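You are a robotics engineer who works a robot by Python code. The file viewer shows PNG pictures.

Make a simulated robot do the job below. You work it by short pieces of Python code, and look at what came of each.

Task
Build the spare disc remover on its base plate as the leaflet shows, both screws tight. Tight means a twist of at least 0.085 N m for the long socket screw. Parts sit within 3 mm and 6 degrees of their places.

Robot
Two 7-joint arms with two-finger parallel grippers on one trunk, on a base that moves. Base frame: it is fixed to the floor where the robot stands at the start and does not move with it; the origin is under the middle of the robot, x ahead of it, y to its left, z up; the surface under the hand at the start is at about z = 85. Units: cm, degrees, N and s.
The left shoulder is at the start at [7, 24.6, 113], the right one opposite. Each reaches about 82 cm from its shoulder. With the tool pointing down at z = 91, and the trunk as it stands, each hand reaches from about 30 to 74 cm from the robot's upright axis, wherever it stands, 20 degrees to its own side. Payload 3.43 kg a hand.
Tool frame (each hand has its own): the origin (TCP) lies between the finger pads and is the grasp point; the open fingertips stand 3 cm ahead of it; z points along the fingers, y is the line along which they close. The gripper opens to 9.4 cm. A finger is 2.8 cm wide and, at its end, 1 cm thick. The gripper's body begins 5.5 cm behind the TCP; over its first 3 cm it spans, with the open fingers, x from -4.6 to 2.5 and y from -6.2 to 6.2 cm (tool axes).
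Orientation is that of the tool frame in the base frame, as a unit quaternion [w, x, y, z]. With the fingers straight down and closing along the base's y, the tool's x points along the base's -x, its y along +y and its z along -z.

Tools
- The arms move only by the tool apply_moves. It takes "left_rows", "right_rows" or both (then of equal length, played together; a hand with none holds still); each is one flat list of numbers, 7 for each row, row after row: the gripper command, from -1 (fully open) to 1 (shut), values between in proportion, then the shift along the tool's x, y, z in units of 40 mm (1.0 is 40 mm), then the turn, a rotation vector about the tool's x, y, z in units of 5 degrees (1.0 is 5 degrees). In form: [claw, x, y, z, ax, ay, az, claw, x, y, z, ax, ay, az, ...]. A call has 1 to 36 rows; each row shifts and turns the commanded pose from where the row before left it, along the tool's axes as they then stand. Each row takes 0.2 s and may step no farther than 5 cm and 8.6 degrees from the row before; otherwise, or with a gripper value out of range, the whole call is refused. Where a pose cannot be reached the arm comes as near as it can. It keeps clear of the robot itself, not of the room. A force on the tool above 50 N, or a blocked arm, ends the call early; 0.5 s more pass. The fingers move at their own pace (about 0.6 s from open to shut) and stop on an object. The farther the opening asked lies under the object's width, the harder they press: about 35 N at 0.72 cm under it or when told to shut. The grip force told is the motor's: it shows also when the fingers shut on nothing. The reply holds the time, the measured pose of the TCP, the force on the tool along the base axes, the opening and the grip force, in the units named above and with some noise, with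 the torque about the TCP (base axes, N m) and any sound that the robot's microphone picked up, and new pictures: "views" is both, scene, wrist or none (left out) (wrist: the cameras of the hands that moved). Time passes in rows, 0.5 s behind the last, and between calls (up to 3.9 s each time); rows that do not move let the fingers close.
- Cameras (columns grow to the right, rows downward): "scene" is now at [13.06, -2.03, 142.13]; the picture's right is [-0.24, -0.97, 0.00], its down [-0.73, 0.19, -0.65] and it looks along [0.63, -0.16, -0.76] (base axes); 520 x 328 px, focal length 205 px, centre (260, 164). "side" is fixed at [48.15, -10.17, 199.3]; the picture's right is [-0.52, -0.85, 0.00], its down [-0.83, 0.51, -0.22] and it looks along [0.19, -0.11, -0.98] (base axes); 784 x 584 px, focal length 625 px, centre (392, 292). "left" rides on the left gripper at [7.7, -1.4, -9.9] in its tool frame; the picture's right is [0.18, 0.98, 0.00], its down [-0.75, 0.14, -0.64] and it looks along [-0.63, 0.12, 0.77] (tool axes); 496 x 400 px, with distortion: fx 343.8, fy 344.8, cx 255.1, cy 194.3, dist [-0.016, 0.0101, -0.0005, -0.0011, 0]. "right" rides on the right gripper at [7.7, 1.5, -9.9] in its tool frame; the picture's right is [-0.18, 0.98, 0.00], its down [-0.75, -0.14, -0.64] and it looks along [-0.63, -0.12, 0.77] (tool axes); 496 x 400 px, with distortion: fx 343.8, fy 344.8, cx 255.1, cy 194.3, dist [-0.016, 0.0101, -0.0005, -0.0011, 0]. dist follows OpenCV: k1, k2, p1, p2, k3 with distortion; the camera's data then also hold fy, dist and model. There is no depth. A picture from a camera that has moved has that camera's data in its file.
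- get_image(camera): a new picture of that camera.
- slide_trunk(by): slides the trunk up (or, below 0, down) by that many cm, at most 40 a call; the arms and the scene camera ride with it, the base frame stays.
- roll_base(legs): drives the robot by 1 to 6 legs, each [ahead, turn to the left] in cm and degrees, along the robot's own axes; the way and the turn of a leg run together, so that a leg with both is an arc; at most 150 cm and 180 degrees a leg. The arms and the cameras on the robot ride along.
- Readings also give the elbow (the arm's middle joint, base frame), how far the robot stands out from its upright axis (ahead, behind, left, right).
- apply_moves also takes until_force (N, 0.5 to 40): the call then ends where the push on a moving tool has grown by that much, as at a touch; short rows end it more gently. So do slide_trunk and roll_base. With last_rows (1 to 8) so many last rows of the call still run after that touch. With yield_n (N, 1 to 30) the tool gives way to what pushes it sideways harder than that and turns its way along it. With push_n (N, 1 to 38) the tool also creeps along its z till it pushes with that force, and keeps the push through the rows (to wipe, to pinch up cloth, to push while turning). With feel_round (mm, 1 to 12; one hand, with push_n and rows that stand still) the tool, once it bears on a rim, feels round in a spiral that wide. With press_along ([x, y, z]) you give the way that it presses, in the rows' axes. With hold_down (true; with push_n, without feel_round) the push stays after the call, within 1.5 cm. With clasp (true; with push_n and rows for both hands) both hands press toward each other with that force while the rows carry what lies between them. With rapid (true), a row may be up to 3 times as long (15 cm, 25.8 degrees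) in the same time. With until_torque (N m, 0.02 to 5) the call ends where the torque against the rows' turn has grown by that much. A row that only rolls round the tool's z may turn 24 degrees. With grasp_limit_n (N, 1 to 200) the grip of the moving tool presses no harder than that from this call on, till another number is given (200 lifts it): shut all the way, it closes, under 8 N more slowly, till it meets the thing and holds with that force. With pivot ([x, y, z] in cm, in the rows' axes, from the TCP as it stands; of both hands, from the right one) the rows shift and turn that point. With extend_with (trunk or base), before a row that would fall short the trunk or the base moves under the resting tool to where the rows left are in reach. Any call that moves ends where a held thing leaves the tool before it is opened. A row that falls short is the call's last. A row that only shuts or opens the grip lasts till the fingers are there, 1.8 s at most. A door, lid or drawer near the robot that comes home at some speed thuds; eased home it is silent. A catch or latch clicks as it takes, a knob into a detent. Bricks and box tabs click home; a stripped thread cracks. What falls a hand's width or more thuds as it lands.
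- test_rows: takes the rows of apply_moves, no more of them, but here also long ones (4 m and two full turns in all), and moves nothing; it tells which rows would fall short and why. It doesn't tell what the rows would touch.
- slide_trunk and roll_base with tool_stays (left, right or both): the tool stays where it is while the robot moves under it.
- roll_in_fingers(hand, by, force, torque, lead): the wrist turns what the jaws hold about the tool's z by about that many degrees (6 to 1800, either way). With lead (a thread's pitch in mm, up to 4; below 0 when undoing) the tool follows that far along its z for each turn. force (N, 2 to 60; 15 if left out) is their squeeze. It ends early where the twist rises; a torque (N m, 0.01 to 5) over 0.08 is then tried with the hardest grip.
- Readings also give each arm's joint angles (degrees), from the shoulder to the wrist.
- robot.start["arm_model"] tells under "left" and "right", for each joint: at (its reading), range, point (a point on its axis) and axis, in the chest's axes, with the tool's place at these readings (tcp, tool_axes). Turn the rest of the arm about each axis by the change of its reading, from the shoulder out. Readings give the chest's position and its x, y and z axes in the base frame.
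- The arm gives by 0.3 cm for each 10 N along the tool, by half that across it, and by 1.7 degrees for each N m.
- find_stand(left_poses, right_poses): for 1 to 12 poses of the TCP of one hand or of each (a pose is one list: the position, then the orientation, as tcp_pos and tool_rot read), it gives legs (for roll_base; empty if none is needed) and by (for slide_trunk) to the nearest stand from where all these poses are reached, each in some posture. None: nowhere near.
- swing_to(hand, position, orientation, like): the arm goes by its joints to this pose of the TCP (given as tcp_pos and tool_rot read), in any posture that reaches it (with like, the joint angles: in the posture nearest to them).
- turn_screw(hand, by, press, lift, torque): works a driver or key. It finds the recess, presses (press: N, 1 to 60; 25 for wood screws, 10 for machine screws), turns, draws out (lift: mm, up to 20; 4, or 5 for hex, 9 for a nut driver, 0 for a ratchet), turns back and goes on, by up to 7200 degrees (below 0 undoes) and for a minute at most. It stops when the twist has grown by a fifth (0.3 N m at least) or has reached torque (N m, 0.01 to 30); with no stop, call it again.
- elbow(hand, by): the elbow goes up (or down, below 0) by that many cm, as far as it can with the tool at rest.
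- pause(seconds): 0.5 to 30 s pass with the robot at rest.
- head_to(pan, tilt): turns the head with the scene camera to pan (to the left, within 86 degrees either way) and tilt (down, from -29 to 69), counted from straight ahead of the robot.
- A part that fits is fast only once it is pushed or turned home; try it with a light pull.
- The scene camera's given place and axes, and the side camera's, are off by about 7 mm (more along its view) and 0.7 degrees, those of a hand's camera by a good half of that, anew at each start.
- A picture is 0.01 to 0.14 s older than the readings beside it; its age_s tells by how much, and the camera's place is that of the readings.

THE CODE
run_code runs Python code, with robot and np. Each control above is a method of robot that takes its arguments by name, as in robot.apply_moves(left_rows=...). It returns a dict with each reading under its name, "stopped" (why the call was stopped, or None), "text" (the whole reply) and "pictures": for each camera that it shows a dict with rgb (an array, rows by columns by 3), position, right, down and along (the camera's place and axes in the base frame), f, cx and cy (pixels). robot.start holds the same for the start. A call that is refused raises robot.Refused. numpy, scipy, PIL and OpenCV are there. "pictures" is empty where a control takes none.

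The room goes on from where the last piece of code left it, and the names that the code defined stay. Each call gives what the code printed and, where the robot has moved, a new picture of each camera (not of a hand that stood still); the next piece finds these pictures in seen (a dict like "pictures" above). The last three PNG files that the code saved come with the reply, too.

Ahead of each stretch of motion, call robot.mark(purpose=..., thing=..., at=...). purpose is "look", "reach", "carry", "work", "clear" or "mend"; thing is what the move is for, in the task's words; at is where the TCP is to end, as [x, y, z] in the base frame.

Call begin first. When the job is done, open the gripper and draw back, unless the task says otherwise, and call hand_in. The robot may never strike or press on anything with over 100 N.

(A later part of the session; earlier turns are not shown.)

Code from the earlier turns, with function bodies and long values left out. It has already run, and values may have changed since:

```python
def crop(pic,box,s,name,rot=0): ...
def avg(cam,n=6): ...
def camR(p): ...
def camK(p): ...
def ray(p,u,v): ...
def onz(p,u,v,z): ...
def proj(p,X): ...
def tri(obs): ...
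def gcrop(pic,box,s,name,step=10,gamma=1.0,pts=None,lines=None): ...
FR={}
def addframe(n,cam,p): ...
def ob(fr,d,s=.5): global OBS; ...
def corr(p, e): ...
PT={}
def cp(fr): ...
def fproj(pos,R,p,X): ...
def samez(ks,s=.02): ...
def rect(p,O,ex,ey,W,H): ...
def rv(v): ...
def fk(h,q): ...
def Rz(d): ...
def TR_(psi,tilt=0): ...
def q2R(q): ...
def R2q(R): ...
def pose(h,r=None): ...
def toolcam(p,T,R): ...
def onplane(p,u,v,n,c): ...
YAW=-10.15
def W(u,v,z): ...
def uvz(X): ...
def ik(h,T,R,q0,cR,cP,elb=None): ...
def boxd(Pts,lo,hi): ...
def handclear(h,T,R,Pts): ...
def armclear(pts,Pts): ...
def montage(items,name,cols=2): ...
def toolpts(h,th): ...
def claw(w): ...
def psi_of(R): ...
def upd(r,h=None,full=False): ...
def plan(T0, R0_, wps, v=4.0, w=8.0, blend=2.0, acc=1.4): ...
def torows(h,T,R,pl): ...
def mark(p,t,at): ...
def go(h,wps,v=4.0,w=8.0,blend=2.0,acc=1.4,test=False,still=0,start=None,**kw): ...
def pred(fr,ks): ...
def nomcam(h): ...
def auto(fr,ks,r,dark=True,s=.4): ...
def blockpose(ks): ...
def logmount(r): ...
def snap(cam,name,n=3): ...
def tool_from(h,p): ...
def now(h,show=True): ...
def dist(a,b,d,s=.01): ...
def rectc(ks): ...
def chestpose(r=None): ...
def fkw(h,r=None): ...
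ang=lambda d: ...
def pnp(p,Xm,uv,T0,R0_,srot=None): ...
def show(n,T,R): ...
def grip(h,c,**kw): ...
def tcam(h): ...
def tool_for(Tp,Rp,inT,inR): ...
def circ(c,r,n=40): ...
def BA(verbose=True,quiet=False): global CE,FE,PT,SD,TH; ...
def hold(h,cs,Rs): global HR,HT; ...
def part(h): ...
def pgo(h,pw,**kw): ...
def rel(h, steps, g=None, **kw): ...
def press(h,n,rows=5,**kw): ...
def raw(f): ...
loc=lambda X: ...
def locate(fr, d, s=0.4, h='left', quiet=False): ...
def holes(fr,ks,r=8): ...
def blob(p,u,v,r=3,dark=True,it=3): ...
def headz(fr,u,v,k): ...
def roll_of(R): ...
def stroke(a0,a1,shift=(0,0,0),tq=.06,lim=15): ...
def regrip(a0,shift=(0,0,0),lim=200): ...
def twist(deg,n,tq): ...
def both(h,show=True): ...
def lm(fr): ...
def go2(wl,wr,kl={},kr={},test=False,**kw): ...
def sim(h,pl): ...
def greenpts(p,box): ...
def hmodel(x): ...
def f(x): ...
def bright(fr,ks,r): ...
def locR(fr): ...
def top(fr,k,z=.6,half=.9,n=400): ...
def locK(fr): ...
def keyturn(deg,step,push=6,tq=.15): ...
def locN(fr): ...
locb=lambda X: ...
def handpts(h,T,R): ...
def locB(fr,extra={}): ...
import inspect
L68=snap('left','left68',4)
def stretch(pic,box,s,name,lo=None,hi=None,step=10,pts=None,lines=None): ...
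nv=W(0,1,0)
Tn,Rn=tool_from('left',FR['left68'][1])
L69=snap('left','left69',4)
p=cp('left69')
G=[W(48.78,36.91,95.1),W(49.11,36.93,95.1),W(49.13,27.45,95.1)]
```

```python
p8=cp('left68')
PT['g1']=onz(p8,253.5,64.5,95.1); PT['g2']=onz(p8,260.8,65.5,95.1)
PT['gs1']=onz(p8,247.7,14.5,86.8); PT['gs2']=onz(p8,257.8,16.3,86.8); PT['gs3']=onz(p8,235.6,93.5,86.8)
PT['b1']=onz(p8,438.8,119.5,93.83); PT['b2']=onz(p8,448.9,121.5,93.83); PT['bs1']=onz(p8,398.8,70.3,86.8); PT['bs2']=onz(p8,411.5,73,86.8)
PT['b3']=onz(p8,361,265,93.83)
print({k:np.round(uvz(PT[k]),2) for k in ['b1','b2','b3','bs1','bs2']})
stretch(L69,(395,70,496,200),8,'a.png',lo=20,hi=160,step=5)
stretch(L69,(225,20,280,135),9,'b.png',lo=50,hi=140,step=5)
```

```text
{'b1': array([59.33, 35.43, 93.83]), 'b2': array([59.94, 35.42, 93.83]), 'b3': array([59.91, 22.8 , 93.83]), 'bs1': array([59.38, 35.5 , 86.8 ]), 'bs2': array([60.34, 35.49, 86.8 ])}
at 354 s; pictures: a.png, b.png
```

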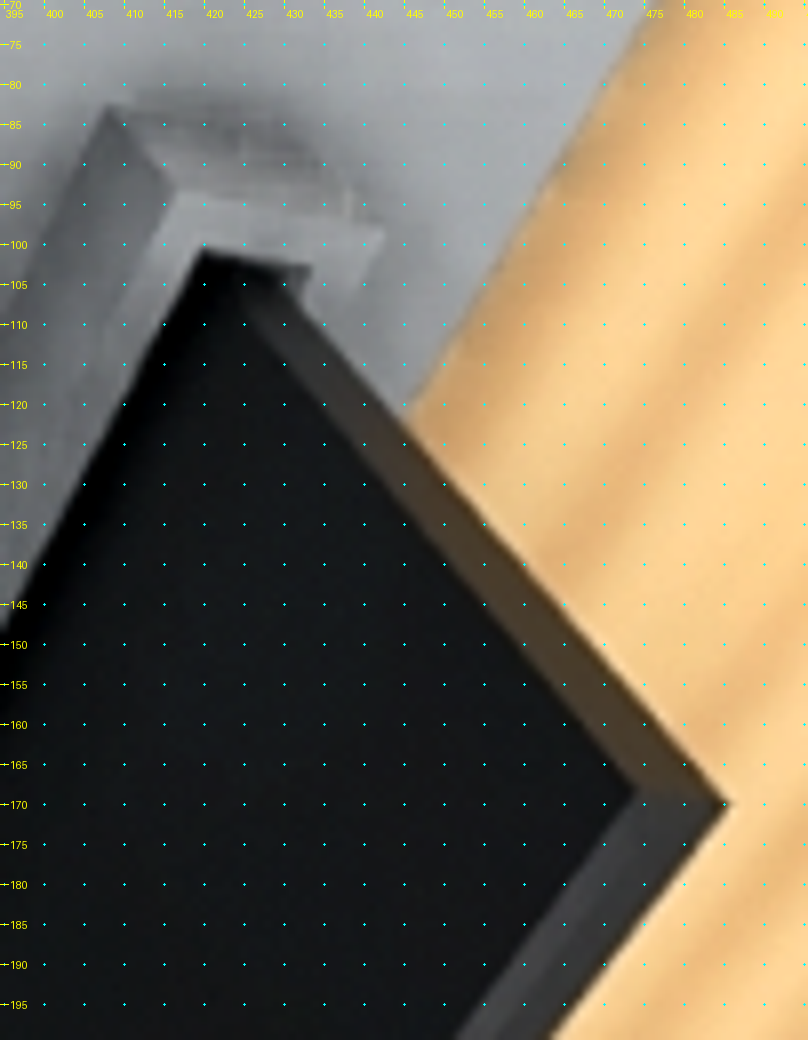

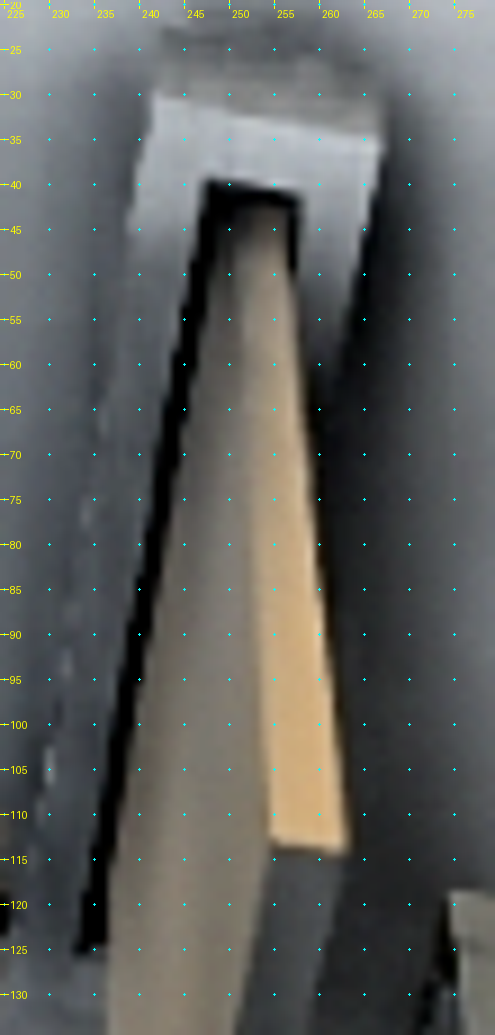

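```python
d={'g1':(254.6,113),'g2':(263.2,114.4),'gs1':(247.2,39.4),'gs2':(258.1,41.4),'gs3':(232.9,125.5),'b1':(473.7,168.3),'b2':(485.9,170),'bs1':(419.6,100.4),'bs2':(433.7,102.8)}
T,R=locate('left69',d)
print('corner in tool',R.T@((PT['g1']+PT['g2'])/2-T))
u=uvz(T)
if abs(u[0]-48.75)<.15 and abs(u[1]-34.42)<.3 and 95.9<u[2]<96.3:
    r=grip('left',1)
    L70=snap('left','left70',4)
    stretch(L70,(200,20,300,270),4.5,'a.png',lo=40,hi=150,step=10)
    stretch(L70,(225,20,280,135),9,'b.png',lo=50,hi=140,step=5)
```

```text
located [48.803 34.449 96.097] psi -90.05 zax [-0.08  0.04] rms 0.28
corner in tool [2.473 0.145 0.999]
left t 354.3 uvz [48.76 34.4  96.04] psi -90.0 zax [-0.2 -0.1] F [-0.5 -0.4  1.1] M [-0.024  0.077  0.02 ] w 0.26 g 35.1 q [105.  66.  54. 127. -75. -82. -21.]
   stopped: None ["left joints allow a turn about the tool's z of: [150.0, -310.0]"]
at 354 s; pictures: scene, left, side, a.png, b.png
```

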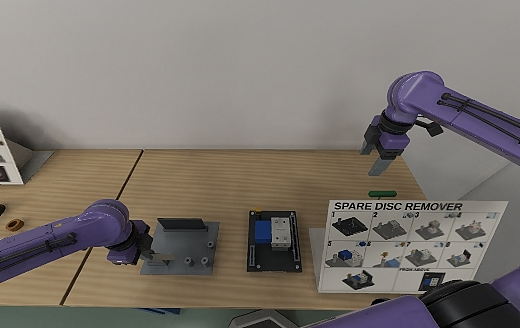

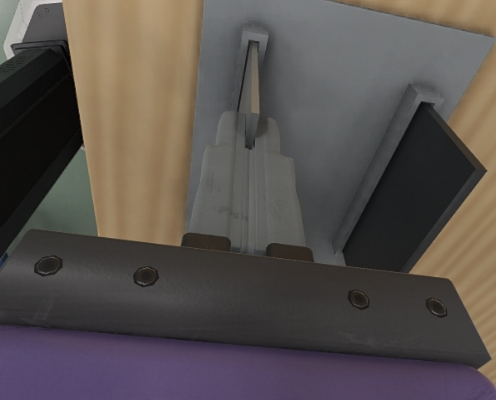

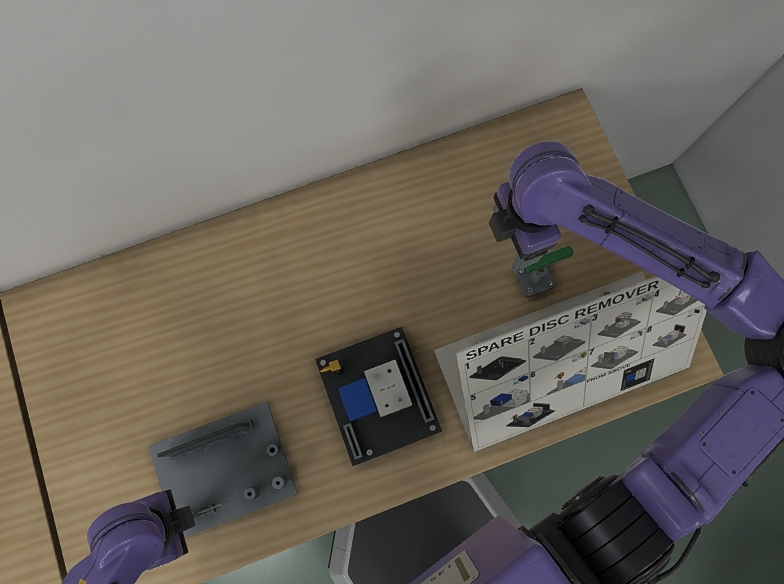

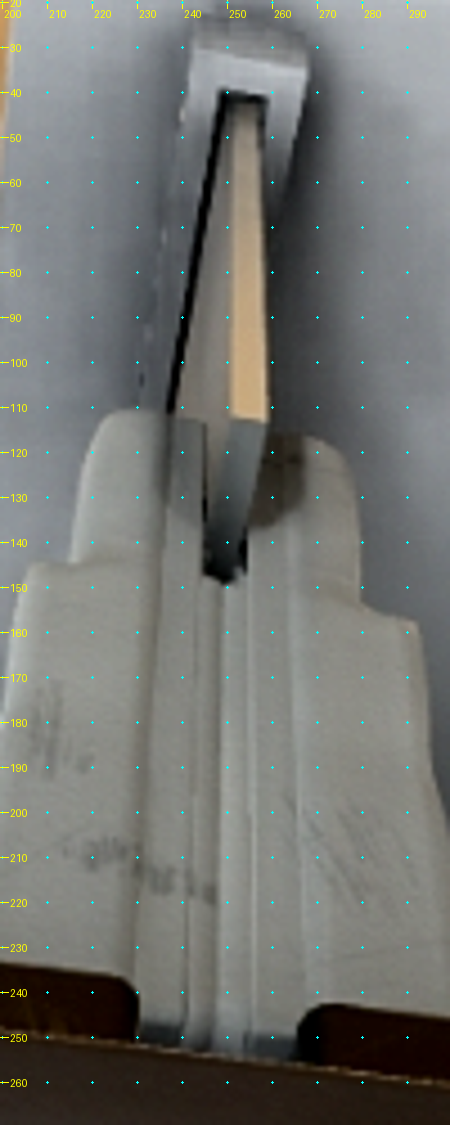

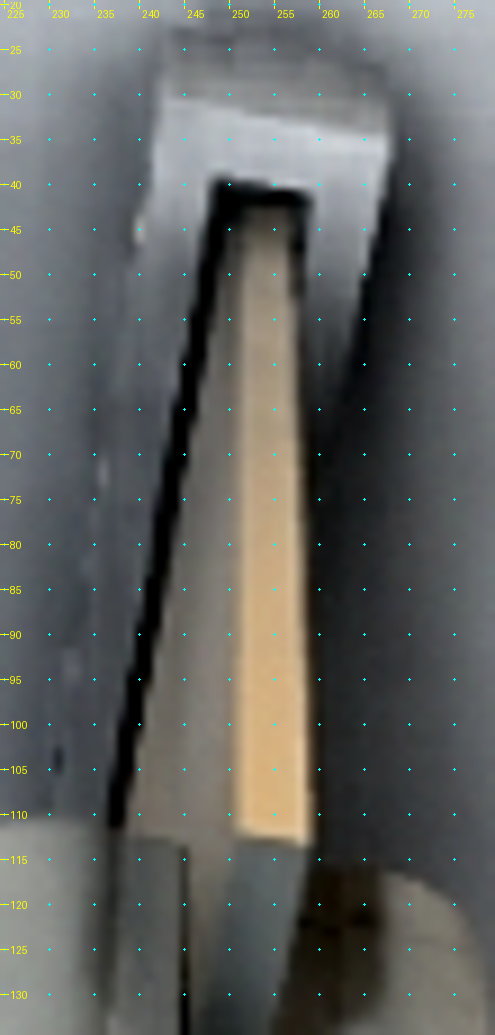

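```python
T,R=both('left')
Rs=TR_(0.15+YAW)
wp=[(T+[0,0,2.6],R),(T+[0,0,6.8],R),(W(50.55,7.5,102.8),Rs),(W(50.55,5.1,102.0),Rs),(W(50.55,5.1,100.3),Rs)]
pl=go('left',wp,start=(T,R),test=True)
for a,b,_ in pl: print(np.round(uvz(a),1),round(psi_of(b)-YAW), 'tip',np.round(uvz(a+b@np.array([-7,0,7.3])),1))
print(sim('left',pl))
```

```text
pose left [48.72 34.32 96.12] psi -89.98 zax [-0.3  -0.12]
17 rows; leaflet clearance 12.9 every row is in reach
[48.7 34.3 97.1] -90 tip [48.7 27.3 89.8]
[48.7 34.3 99.4] -90 tip [48.7 27.3 92.1]
[ 48.7  34.  102.4] -90 tip [48.7 27.  95.1]
[ 48.9  32.  102.9] -82 tip [49.8 25.  95.6]
[ 49.   29.7 102.9] -74 tip [50.9 22.9 95.6]
[ 49.2  27.4 102.9] -67 tip [51.9 21.  95.6]
[ 49.3  25.1 102.9] -59 tip [52.9 19.1 95.6]
[ 49.5  22.8 102.9] -51 tip [53.9 17.3 95.6]
[ 49.7  20.5 102.9] -44 tip [54.7 15.7 95.6]
[ 49.8  18.2 102.8] -36 tip [55.5 14.1 95.5]
[ 50.   15.9 102.8] -28 tip [56.1 12.6 95.5]
[ 50.1  13.7 102.8] -21 tip [56.7 11.2 95.5]
[ 50.3  11.4 102.8] -13 tip [57.1  9.8 95.5]
[ 50.4   9.1 102.8] -5 tip [57.4  8.4 95.5]
[ 50.5   6.5 102.4] 0 tip [57.5  6.6 95.1]
[ 50.6   5.1 101.2] 0 tip [57.5  5.1 93.9]
[ 50.6   5.1 100.3] 0 tip [57.5  5.1 93. ]
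[(128, 43.8), (129, 43.8), (131, 39.6), (134, 35.1), (136, 30.5), (139, 26.0), (142, 21.5), (143, 16.8), (142, 15.1)] [127.  -4.  53. 113. -46. -53.  90.]
None
at 354 s; pictures: scene, side
```

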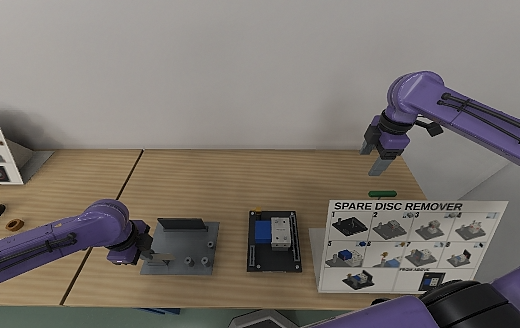

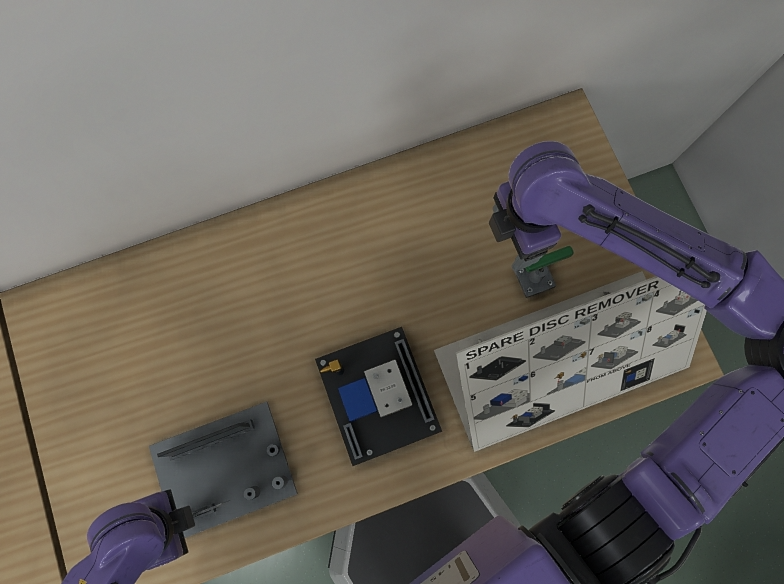

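```python
mark('carry','grey plate',W(50.55,5.03,97.1))
r=rel('left',[(0,0,0.5,1),(0,0,2.0,2)],until_force=8)
if r['stopped'] is None:
    L71=snap('left','left71',3)
    T,R=both('left')
    wp=[(T+[0,0,4.3],R),(W(50.55,8.0,102.8),Rs),(W(50.55,5.15,102.2),Rs),(W(50.55,5.15,100.4),Rs)]
    r=go('left',wp,start=(T,R),v=3.5)
    L72=snap('left','left72',4)
    ks=['sFL','sFR','sNL','sNR','pNL','rFL','rFR','rNL','rNR','lNL','lNR']
    print(pred('left72',ks))
    gcrop(L72,(0,0,496,400),2.2,'a.png',step=50,pts=list(pred('left72',ks).values()))
    stretch(L72,(200,0,310,130),8,'b.png',lo=10,hi=170,step=5)
    stretch(L71,(200,0,310,130),8,'c.png',lo=40,hi=150,step=5)
```

```text
left t 356.0 uvz [48.76 34.46 98.56] psi -90.0 zax [-0.2 -0. ] F [-0.3  0.2 -0.6] M [-0.008 -0.012  0.01 ] w 0.23 g 35.2 q [107.  67.  56. 128. -71. -86. -20.]
   stopped: None ["left joints allow a turn about the tool's z of: [150.0, -300.0]"]
pose left [48.71 34.37 98.57] psi -90.09 zax [-0.22 -0.09]
left t 359.7 uvz [ 50.78   4.95 100.32] psi 0.2 zax [0.1 0.1] F [ 0.8  0.8 -1.6] M [-0.04   0.054 -0.01 ] w 0.23 g 35.4 q [115.   4.  61. 113. -56. -67. 101.]
   stopped: None ["left joints allow a turn about the tool's z of: [300.0, -100.0]"]
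{'sFL': array([225.836, 213.392]), 'sFR': array([ 70.797, 192.507]), 'sNL': array([225.052,   7.767]), 'sNR': array([ 24.53 , -33.845]), 'pNL': array([284.302,  -2.608]), 'rFL': array([251.08 , 108.442]), 'rFR': array([231.558, 105.024]), 'rNL': array([268.479,  17.148]), 'rNR': array([245.568,  12.243]), 'lNL': array([36.236, -3.227]), 'lNR': array([ 4.16 , -9.795])}
at 360 s; pictures: scene, left, side, a.png, b.png, c.png
```

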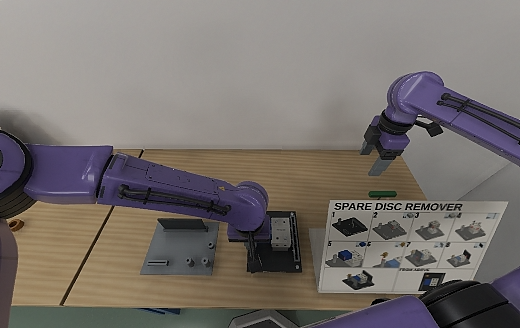

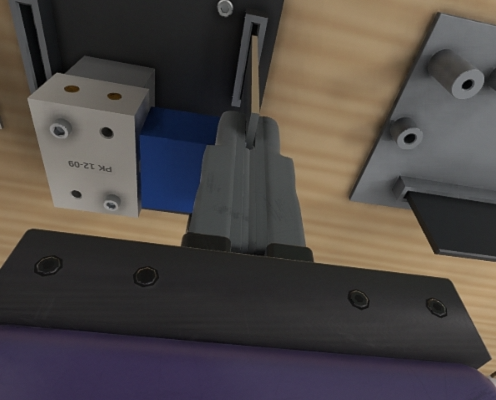

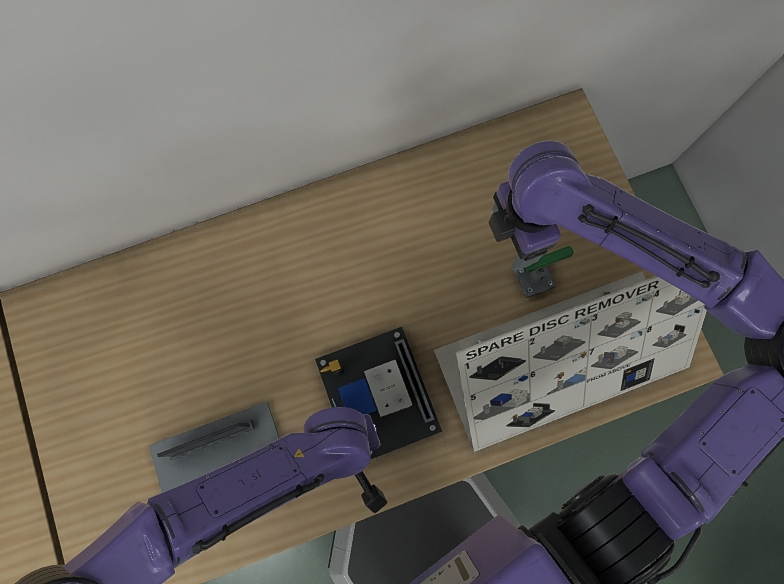

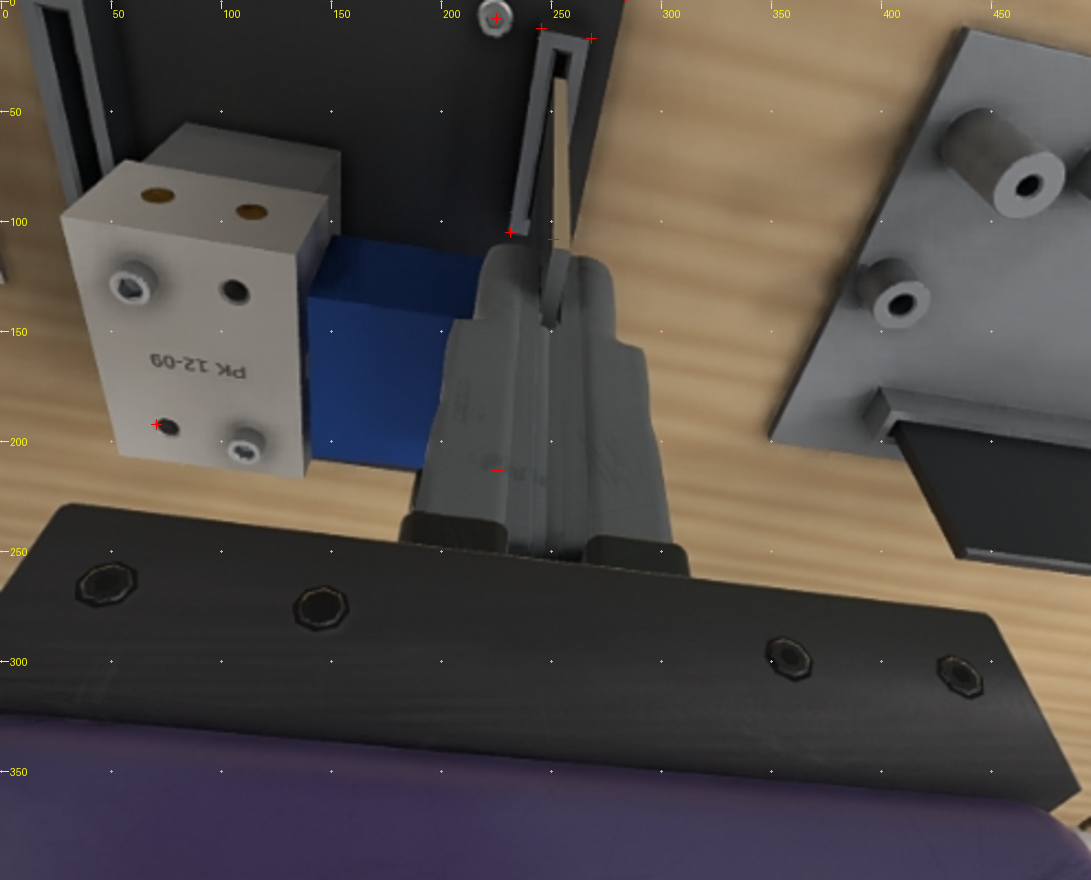

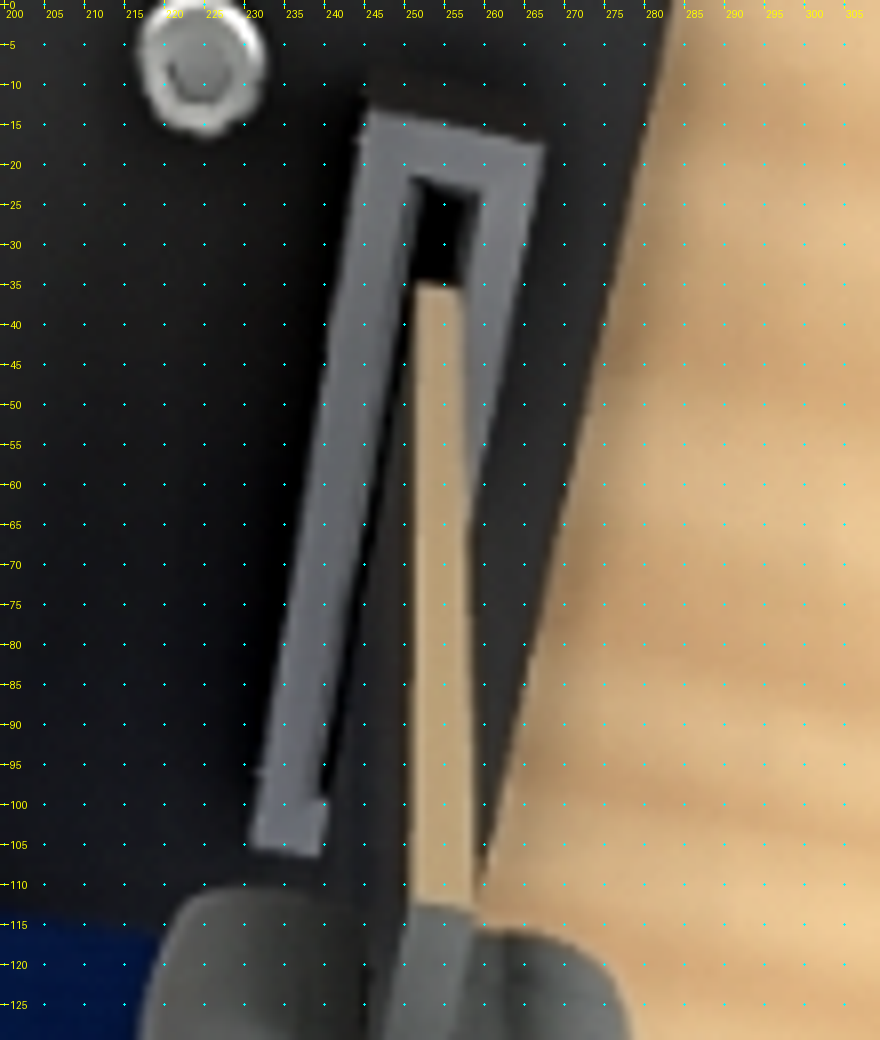

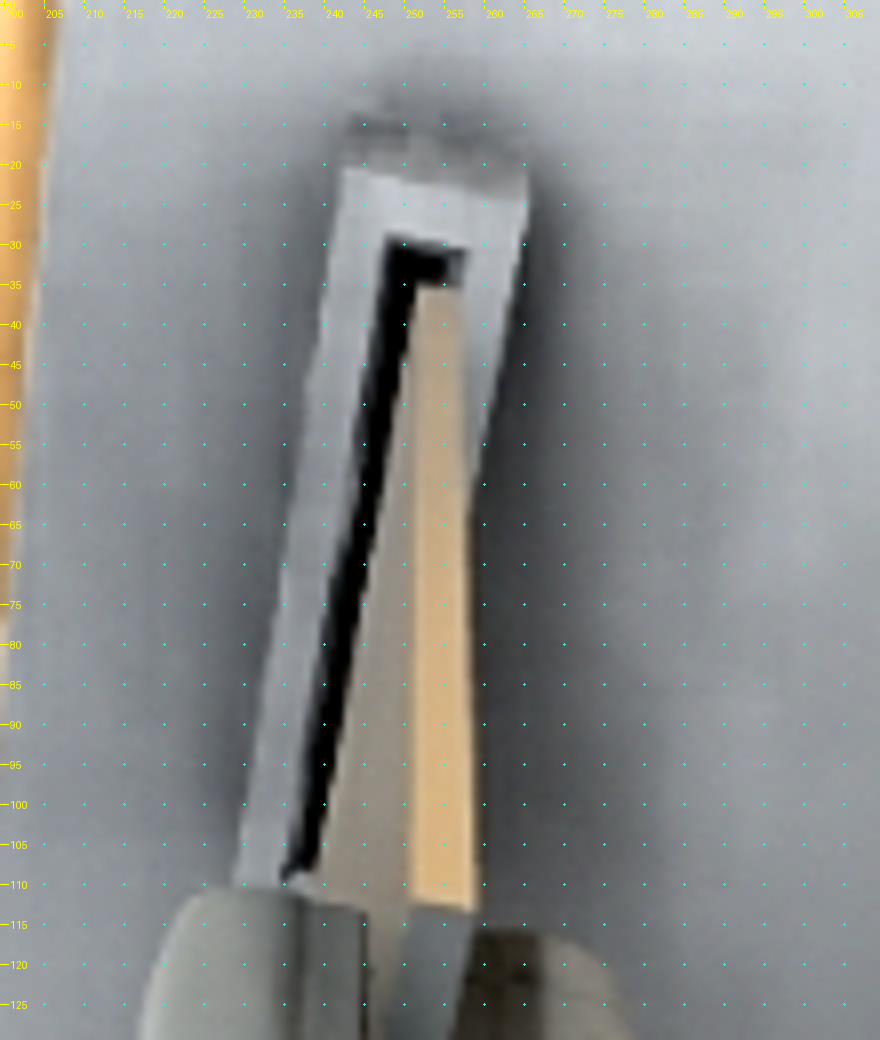

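```python
n=tcam('left')
pt=dict(FR['left72'][1]); pt.update({k:n[k] for k in ['position','right','down','along']})
def intool(u,v,z): 
    o,d=ray(pt,u,v); return o+d*(z-o[2])/d[2]
for z in [10.6,10.8,11.0]:
    print(z,[np.round(intool(*uv,z)[:2],3) for uv in [(251.5,34.7),(256.9,35.6),(239.4,106.5),(238.9,108)]])
print('top',intool(250.7,112.2,1.0),intool(259.1,113.6,1.0))
d={'rNL':(267.6,17.5),'rNR':(245.5,13),'rFR':(230.7,105.3),'sNL':(224.7,7.9)}
hh=holes('left72',['cNL','cFR'],9); print(hh, pred('left72',['cNL','cFR'])); d.update(hh)
T,R=locate('left72',d)
p=cp('left72')
print('slot mouth',[np.round(uvz(onz(p,*uv,87.95)),2) for uv in [(250.7,21.3),(259.8,23.2),(238.4,99.3)]])
print('rail',[np.round(uvz(onz(p,*d[k],87.95)),2) for k in ['rNL','rNR','rFR']])
for uv in [(251.5,34.7),(256.9,35.6),(239.4,106.5)]: print(np.round(uvz(T+R@intool(*uv,10.8)),2))
```

```text
10.6 [array([ 2.495, -0.158]), array([2.505, 0.157]), array([-2.04, -0.15]), array([-2.151, -0.166])]
10.8 [array([ 2.441, -0.149]), array([2.451, 0.169]), array([-2.137, -0.141]), array([-2.249, -0.157])]
11.0 [array([ 2.387, -0.14 ]), array([2.397, 0.181]), array([-2.234, -0.131]), array([-2.347, -0.148])]
top [ 2.474 -0.153  1.   ] [2.475 0.158 1.   ]
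{'cNL': array([106.651, 132.379]), 'cFR': array([ 76.047, 194.056])} {'cNL': array([106.954, 132.108]), 'cFR': array([ 75.957, 194.148])}
located [ 50.663   4.976 100.313] psi 0.14 zax [0.2  0.12] rms 0.25
slot mouth [array([47.93,  4.73, 87.95]), array([47.94,  5.3 , 87.95]), array([53.08,  4.78, 87.95])]
rail [array([47.53,  5.7 , 87.95]), array([47.54,  4.34, 87.95]), array([53.63,  4.32, 87.95])]
[48.26  4.84 89.5 ]
[48.25  5.16 89.5 ]
[52.84  4.86 89.52]
at 360 s; pictures: none, as the robot has not moved
```

```python
gft=(intool(251.5,34.7,10.8)+intool(256.9,35.6,10.8))/2
r=rel('left',[(-0.1,-0.02,-1.1,3)])
L73=snap('left','left73',4)
print(pred('left73',['rNL','rNR','rFR','sNL']))
stretch(L73,(200,0,310,130),8,'b.png',lo=10,hi=170,step=5)
```

```text
left t 360.8 uvz [50.65  5.03 99.25] psi 0.2 zax [0.1 0.1] F [ 1.   0.5 -2. ] M [-0.03  -0.005  0.01 ] w 0.23 g 34.8 q [114.   4.  60. 113. -58. -66. 102.]
   stopped: None ["left joints allow a turn about the tool's z of: [290.0, -100.0]"]
{'rNL': array([266.391,  26.203]), 'rNR': array([242.814,  21.227]), 'rFR': array([228.841, 114.821]), 'sNL': array([221.846,  16.237])}
at 361 s; pictures: scene, left, side, b.png
```

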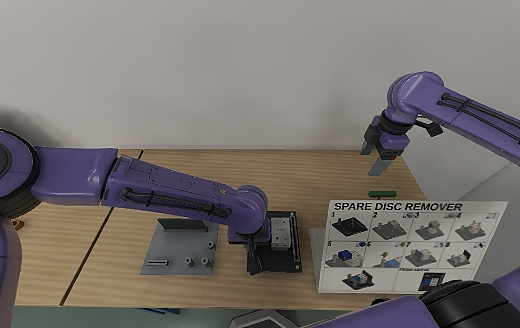

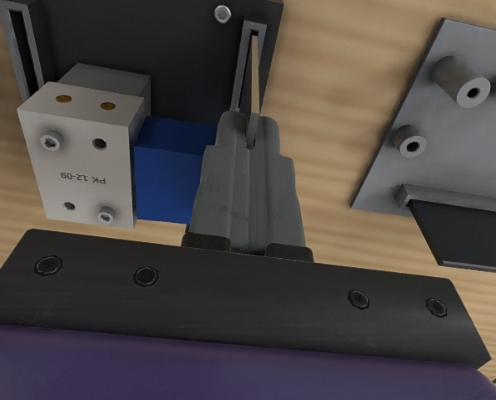

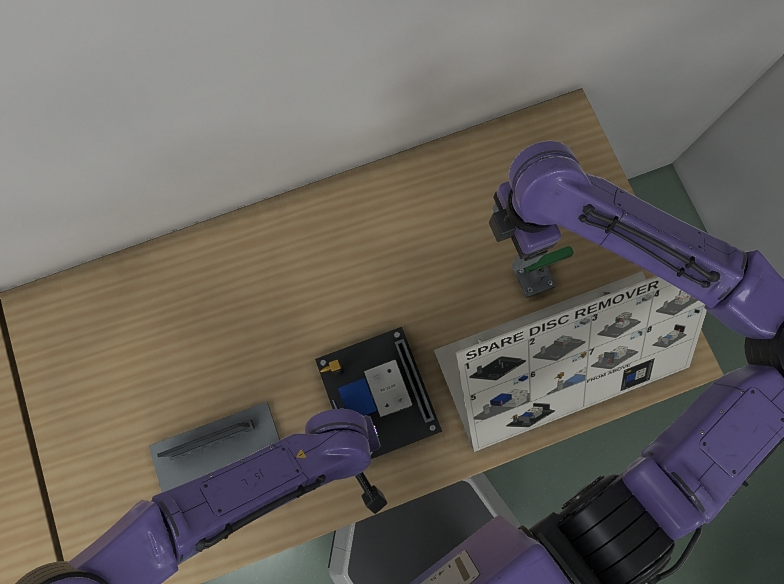

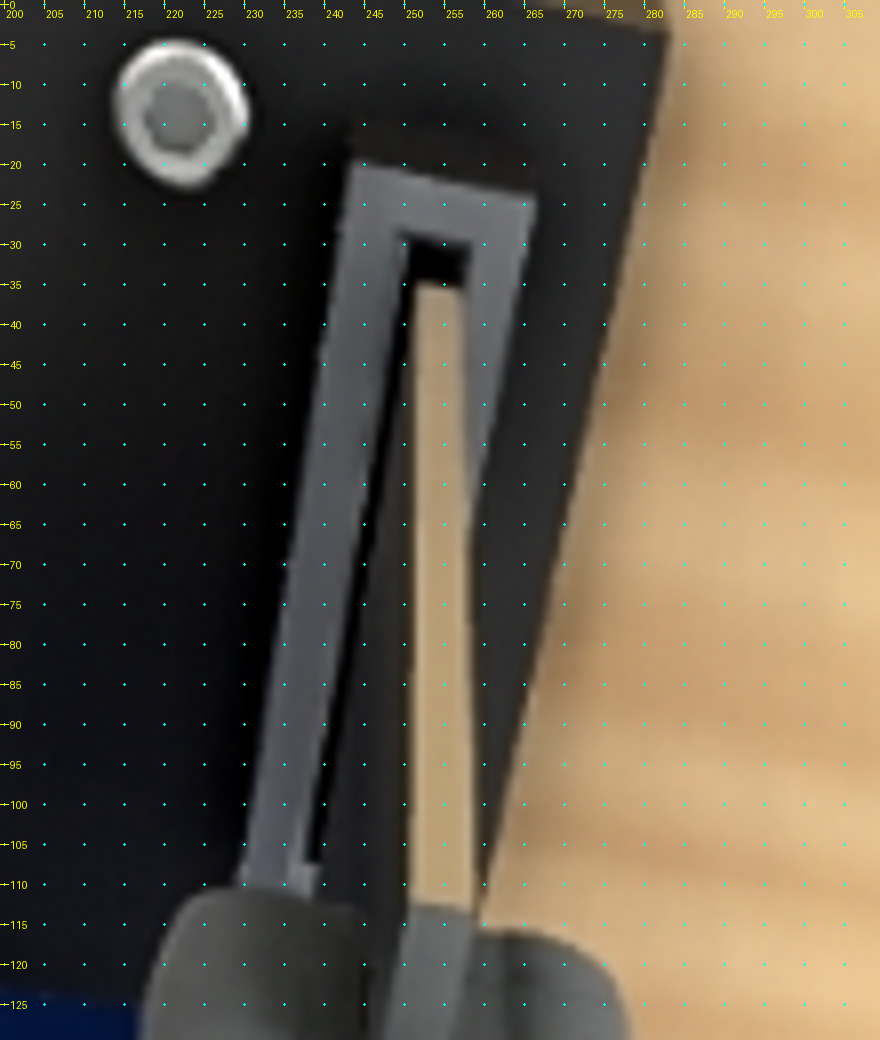

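```python
d={'rNL':(266.6,24.4),'rNR':(243.5,19.7),'sNL':(222.1,14.6)}
d.update(holes('left73',['cNL','cFR'],9))
T,R=locate('left73',d)
f=uvz(T+R@gft); print(f)
e=np.array([48.08,5.025])-f[:2]; print(e)
r=rel('left',[(e[0]*.9,e[1]*.9,-0.2,2),(0,0,-2.3,16)],until_force=7,views='wrist')
```

```text
located [50.505  5.05  99.313] psi 0.15 zax [0.2  0.11] rms 0.26
[48.097  5.074 88.504]
[-0.017 -0.049]
left t 364.7 uvz [50.62  4.94 96.9 ] psi 0.1 zax [0.1 0.2] F [-0.5 -0.1  0.1] M [0.04  0.058 0.03 ] w 0.23 g 35.2 q [112.   2.  58. 112. -61. -64. 102.]
   stopped: None ["left joints allow a turn about the tool's z of: [290.0, -90.0]"]
at 365 s; pictures: scene, left, side
```

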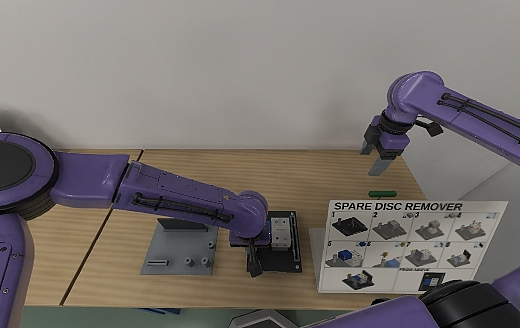

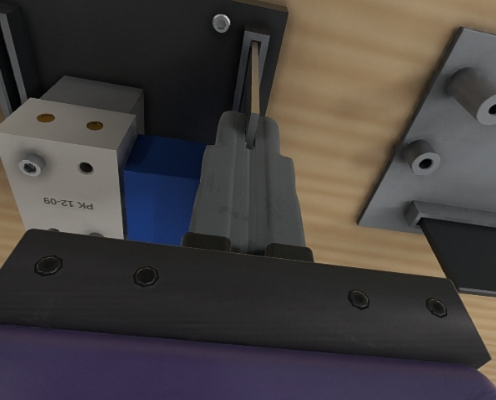

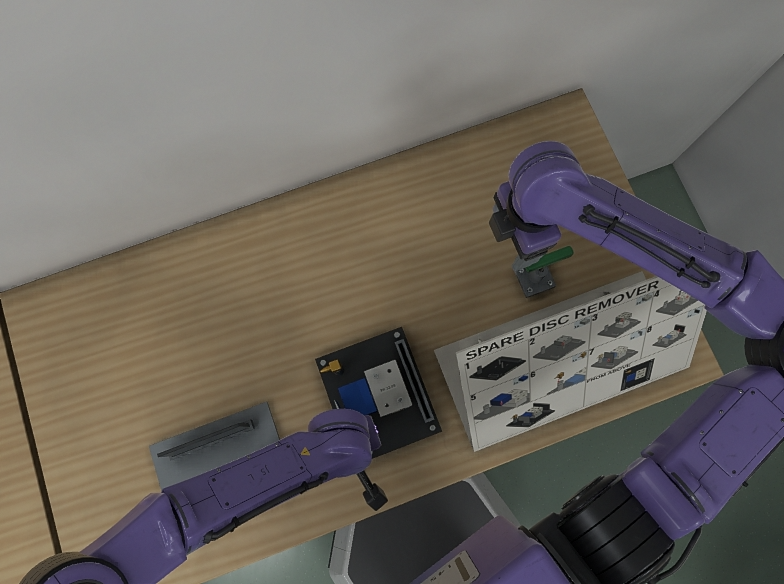

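```python
mark('work','grey plate',W(50.55,5.0,96.9))
r=press('left',15,rows=6,views='wrist')
L74=snap('left','left74',4)
print(pred('left74',['rNL','rNR','rFR','sNL']))
stretch(L74,(200,0,310,160),7,'b.png',lo=10,hi=170,step=5)
```

```text
left t 366.1 uvz [50.62  4.91 96.9 ] psi 0.1 zax [0.1 0.4] F [ 0.1  1.1 12.7] M [ 0.151  0.119 -0.03 ] w 0.23 g 35.1 q [112.   2.  58. 111. -61. -64. 102.]
   stopped: None ["left joints allow a turn about the tool's z of: [290.0, -90.0]"]
{'rNL': array([271.233,  34.366]), 'rNR': array([245.188,  28.994]), 'rFR': array([229.699, 129.529]), 'sNL': array([221.932,  23.171])}
at 366 s; pictures: scene, side, b.png
```

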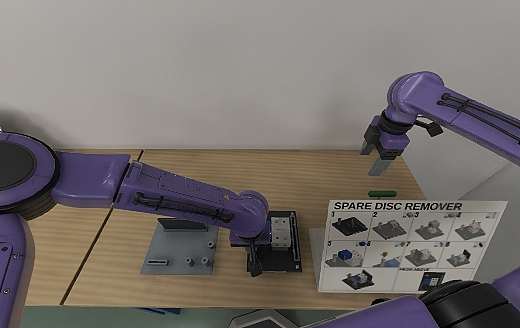

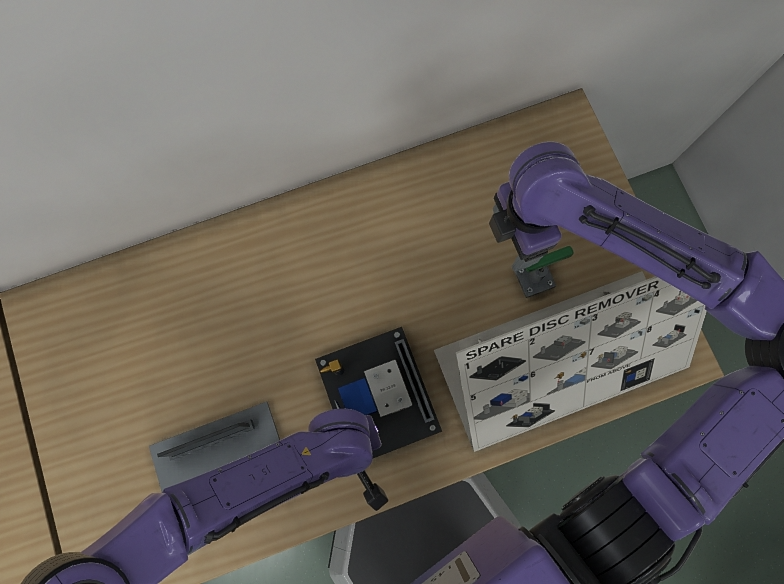

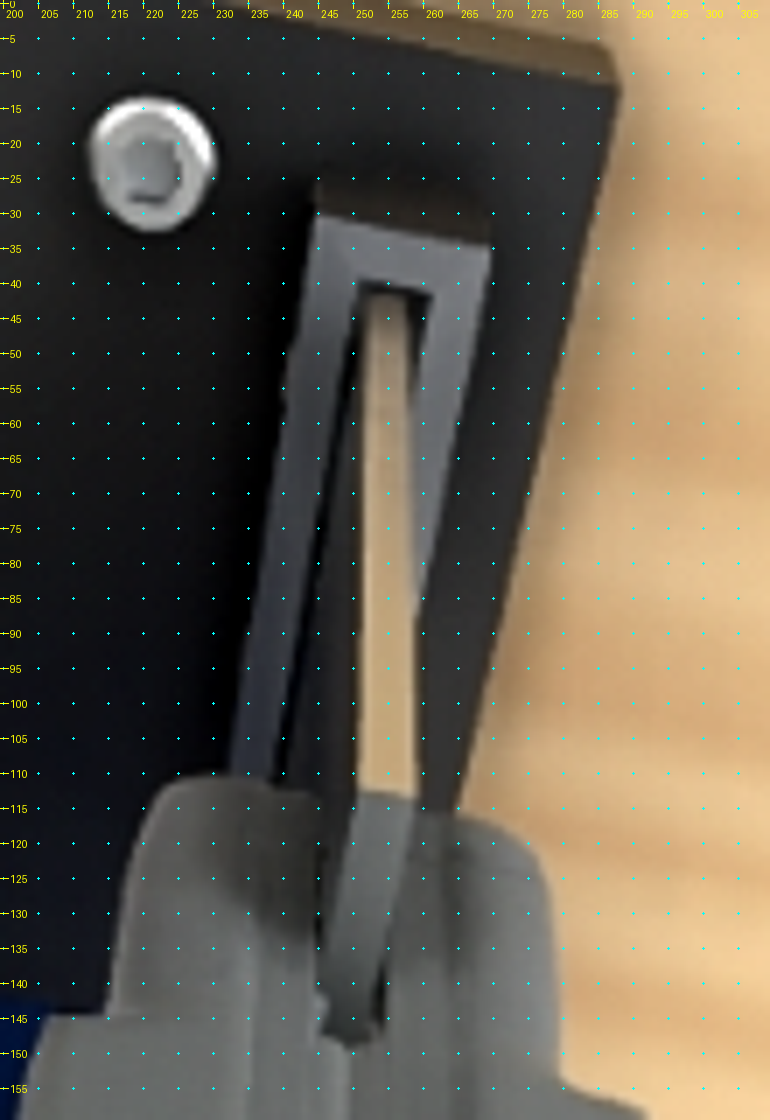

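```python
d={'rNL':(269.8,34.9),'rNR':(244.6,30),'sNL':(221.3,24.0),'pNL':(288.5,12)}
d.update(holes('left74',['cNL'],10))
T,R=locate('left74',d); print('foot',uvz(T+R@np.array([2.474,0,10.68])))
r=rel('left',[(0,0.02,0.8,4),(0,0,0,2)],views='none')
print([l for l in r['text'].split('\n') if 'mean' in l])
```

```text
located [50.618  4.921 96.939] psi 0.10 zax [0.09 0.26] rms 0.27
foot [48.161  4.965 86.255]
left t 367.4 uvz [50.59  5.03 97.36] psi 0.2 zax [-0.   0.1] F [-0.2 -0.4 -1.5] M [0.024 0.035 0.   ] w 0.23 g 35.0 q [112.   2.  58. 112. -60. -64. 102.]
   stopped: None ["left joints allow a turn about the tool's z of: [290.0, -90.0]"]
['left_mean force: [0.34, 0.03, -1.45]', 'right_mean force: [-0.35, 0.08, 0.09]']
at 367 s; pictures: scene, left, side
```

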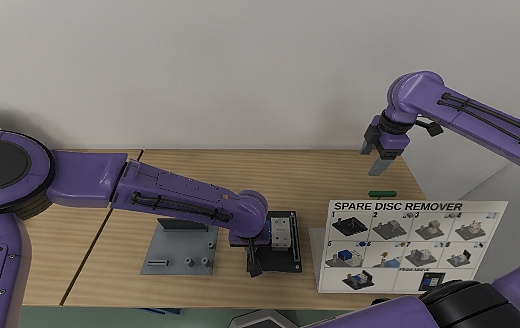

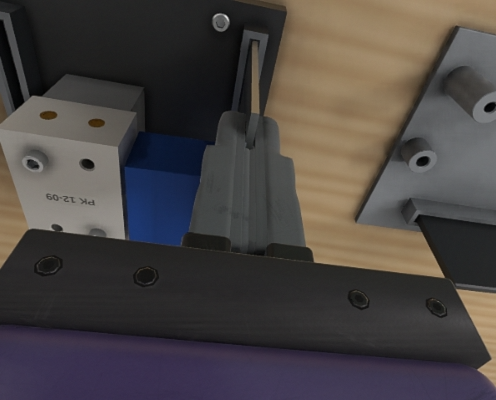

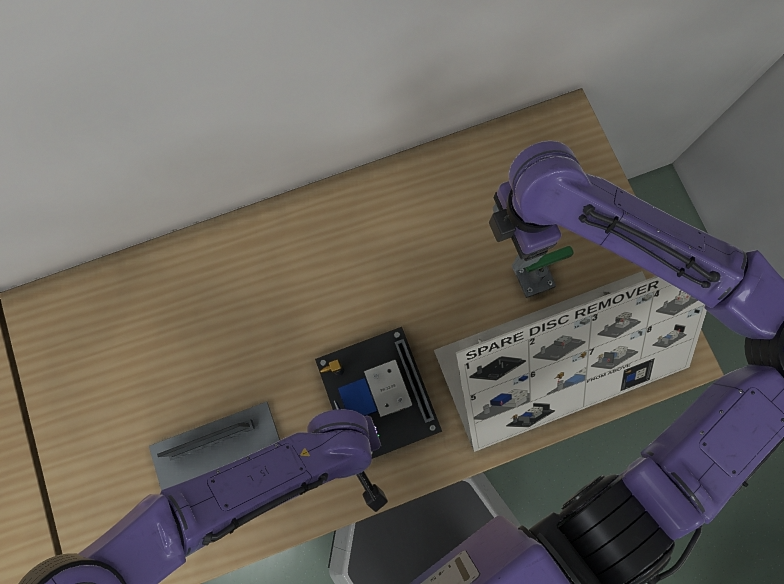

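```python
r=rel('left',[(0,0,-0.6,3)],until_force=6)
r=press('left',28,rows=8,views='wrist')
print([l for l in r['text'].split('\n') if 'mean' in l or 'heard' in l])
L75=snap('left','left75',4)
stretch(L75,(200,0,310,160),7,'b.png',lo=10,hi=170,step=5)
```

```text
left t 368.9 uvz [50.56  4.97 97.03] psi 0.1 zax [-0.   0.2] F [ 0.1 -0.4 -0.2] M [ 0.011  0.053 -0.01 ] w 0.23 g 35.2 q [112.   2.  58. 112. -61. -63. 102.]
   stopped: stopped in row 3 (left hand): the force on the tool changed by as much as was asked; the commanded pose now lies on the row's line, as far along as the tool got ["left joints allow a turn about the tool's z of: [290.0, -90.0]", "stopped in row 3 (left hand): the force on the tool changed by as much as was asked; the commanded pose now lies on the row's line, as far along as the tool got"]
left t 370.8 uvz [50.55  4.91 97.02] psi 0.1 zax [0.1 0.2] F [ 0.3  1.5 26. ] M [0.144 0.158 0.02 ] w 0.25 g 34.6 q [112.   1.  58. 111. -61. -63. 102.]
   stopped: None ["left joints allow a turn about the tool's z of: [290.0, -90.0]"]
['left_mean force: [0.48, 0.97, 21.88]', 'right_mean force: [0.11, -0.01, -0.15]']
at 371 s; pictures: scene, left, side, b.png
```

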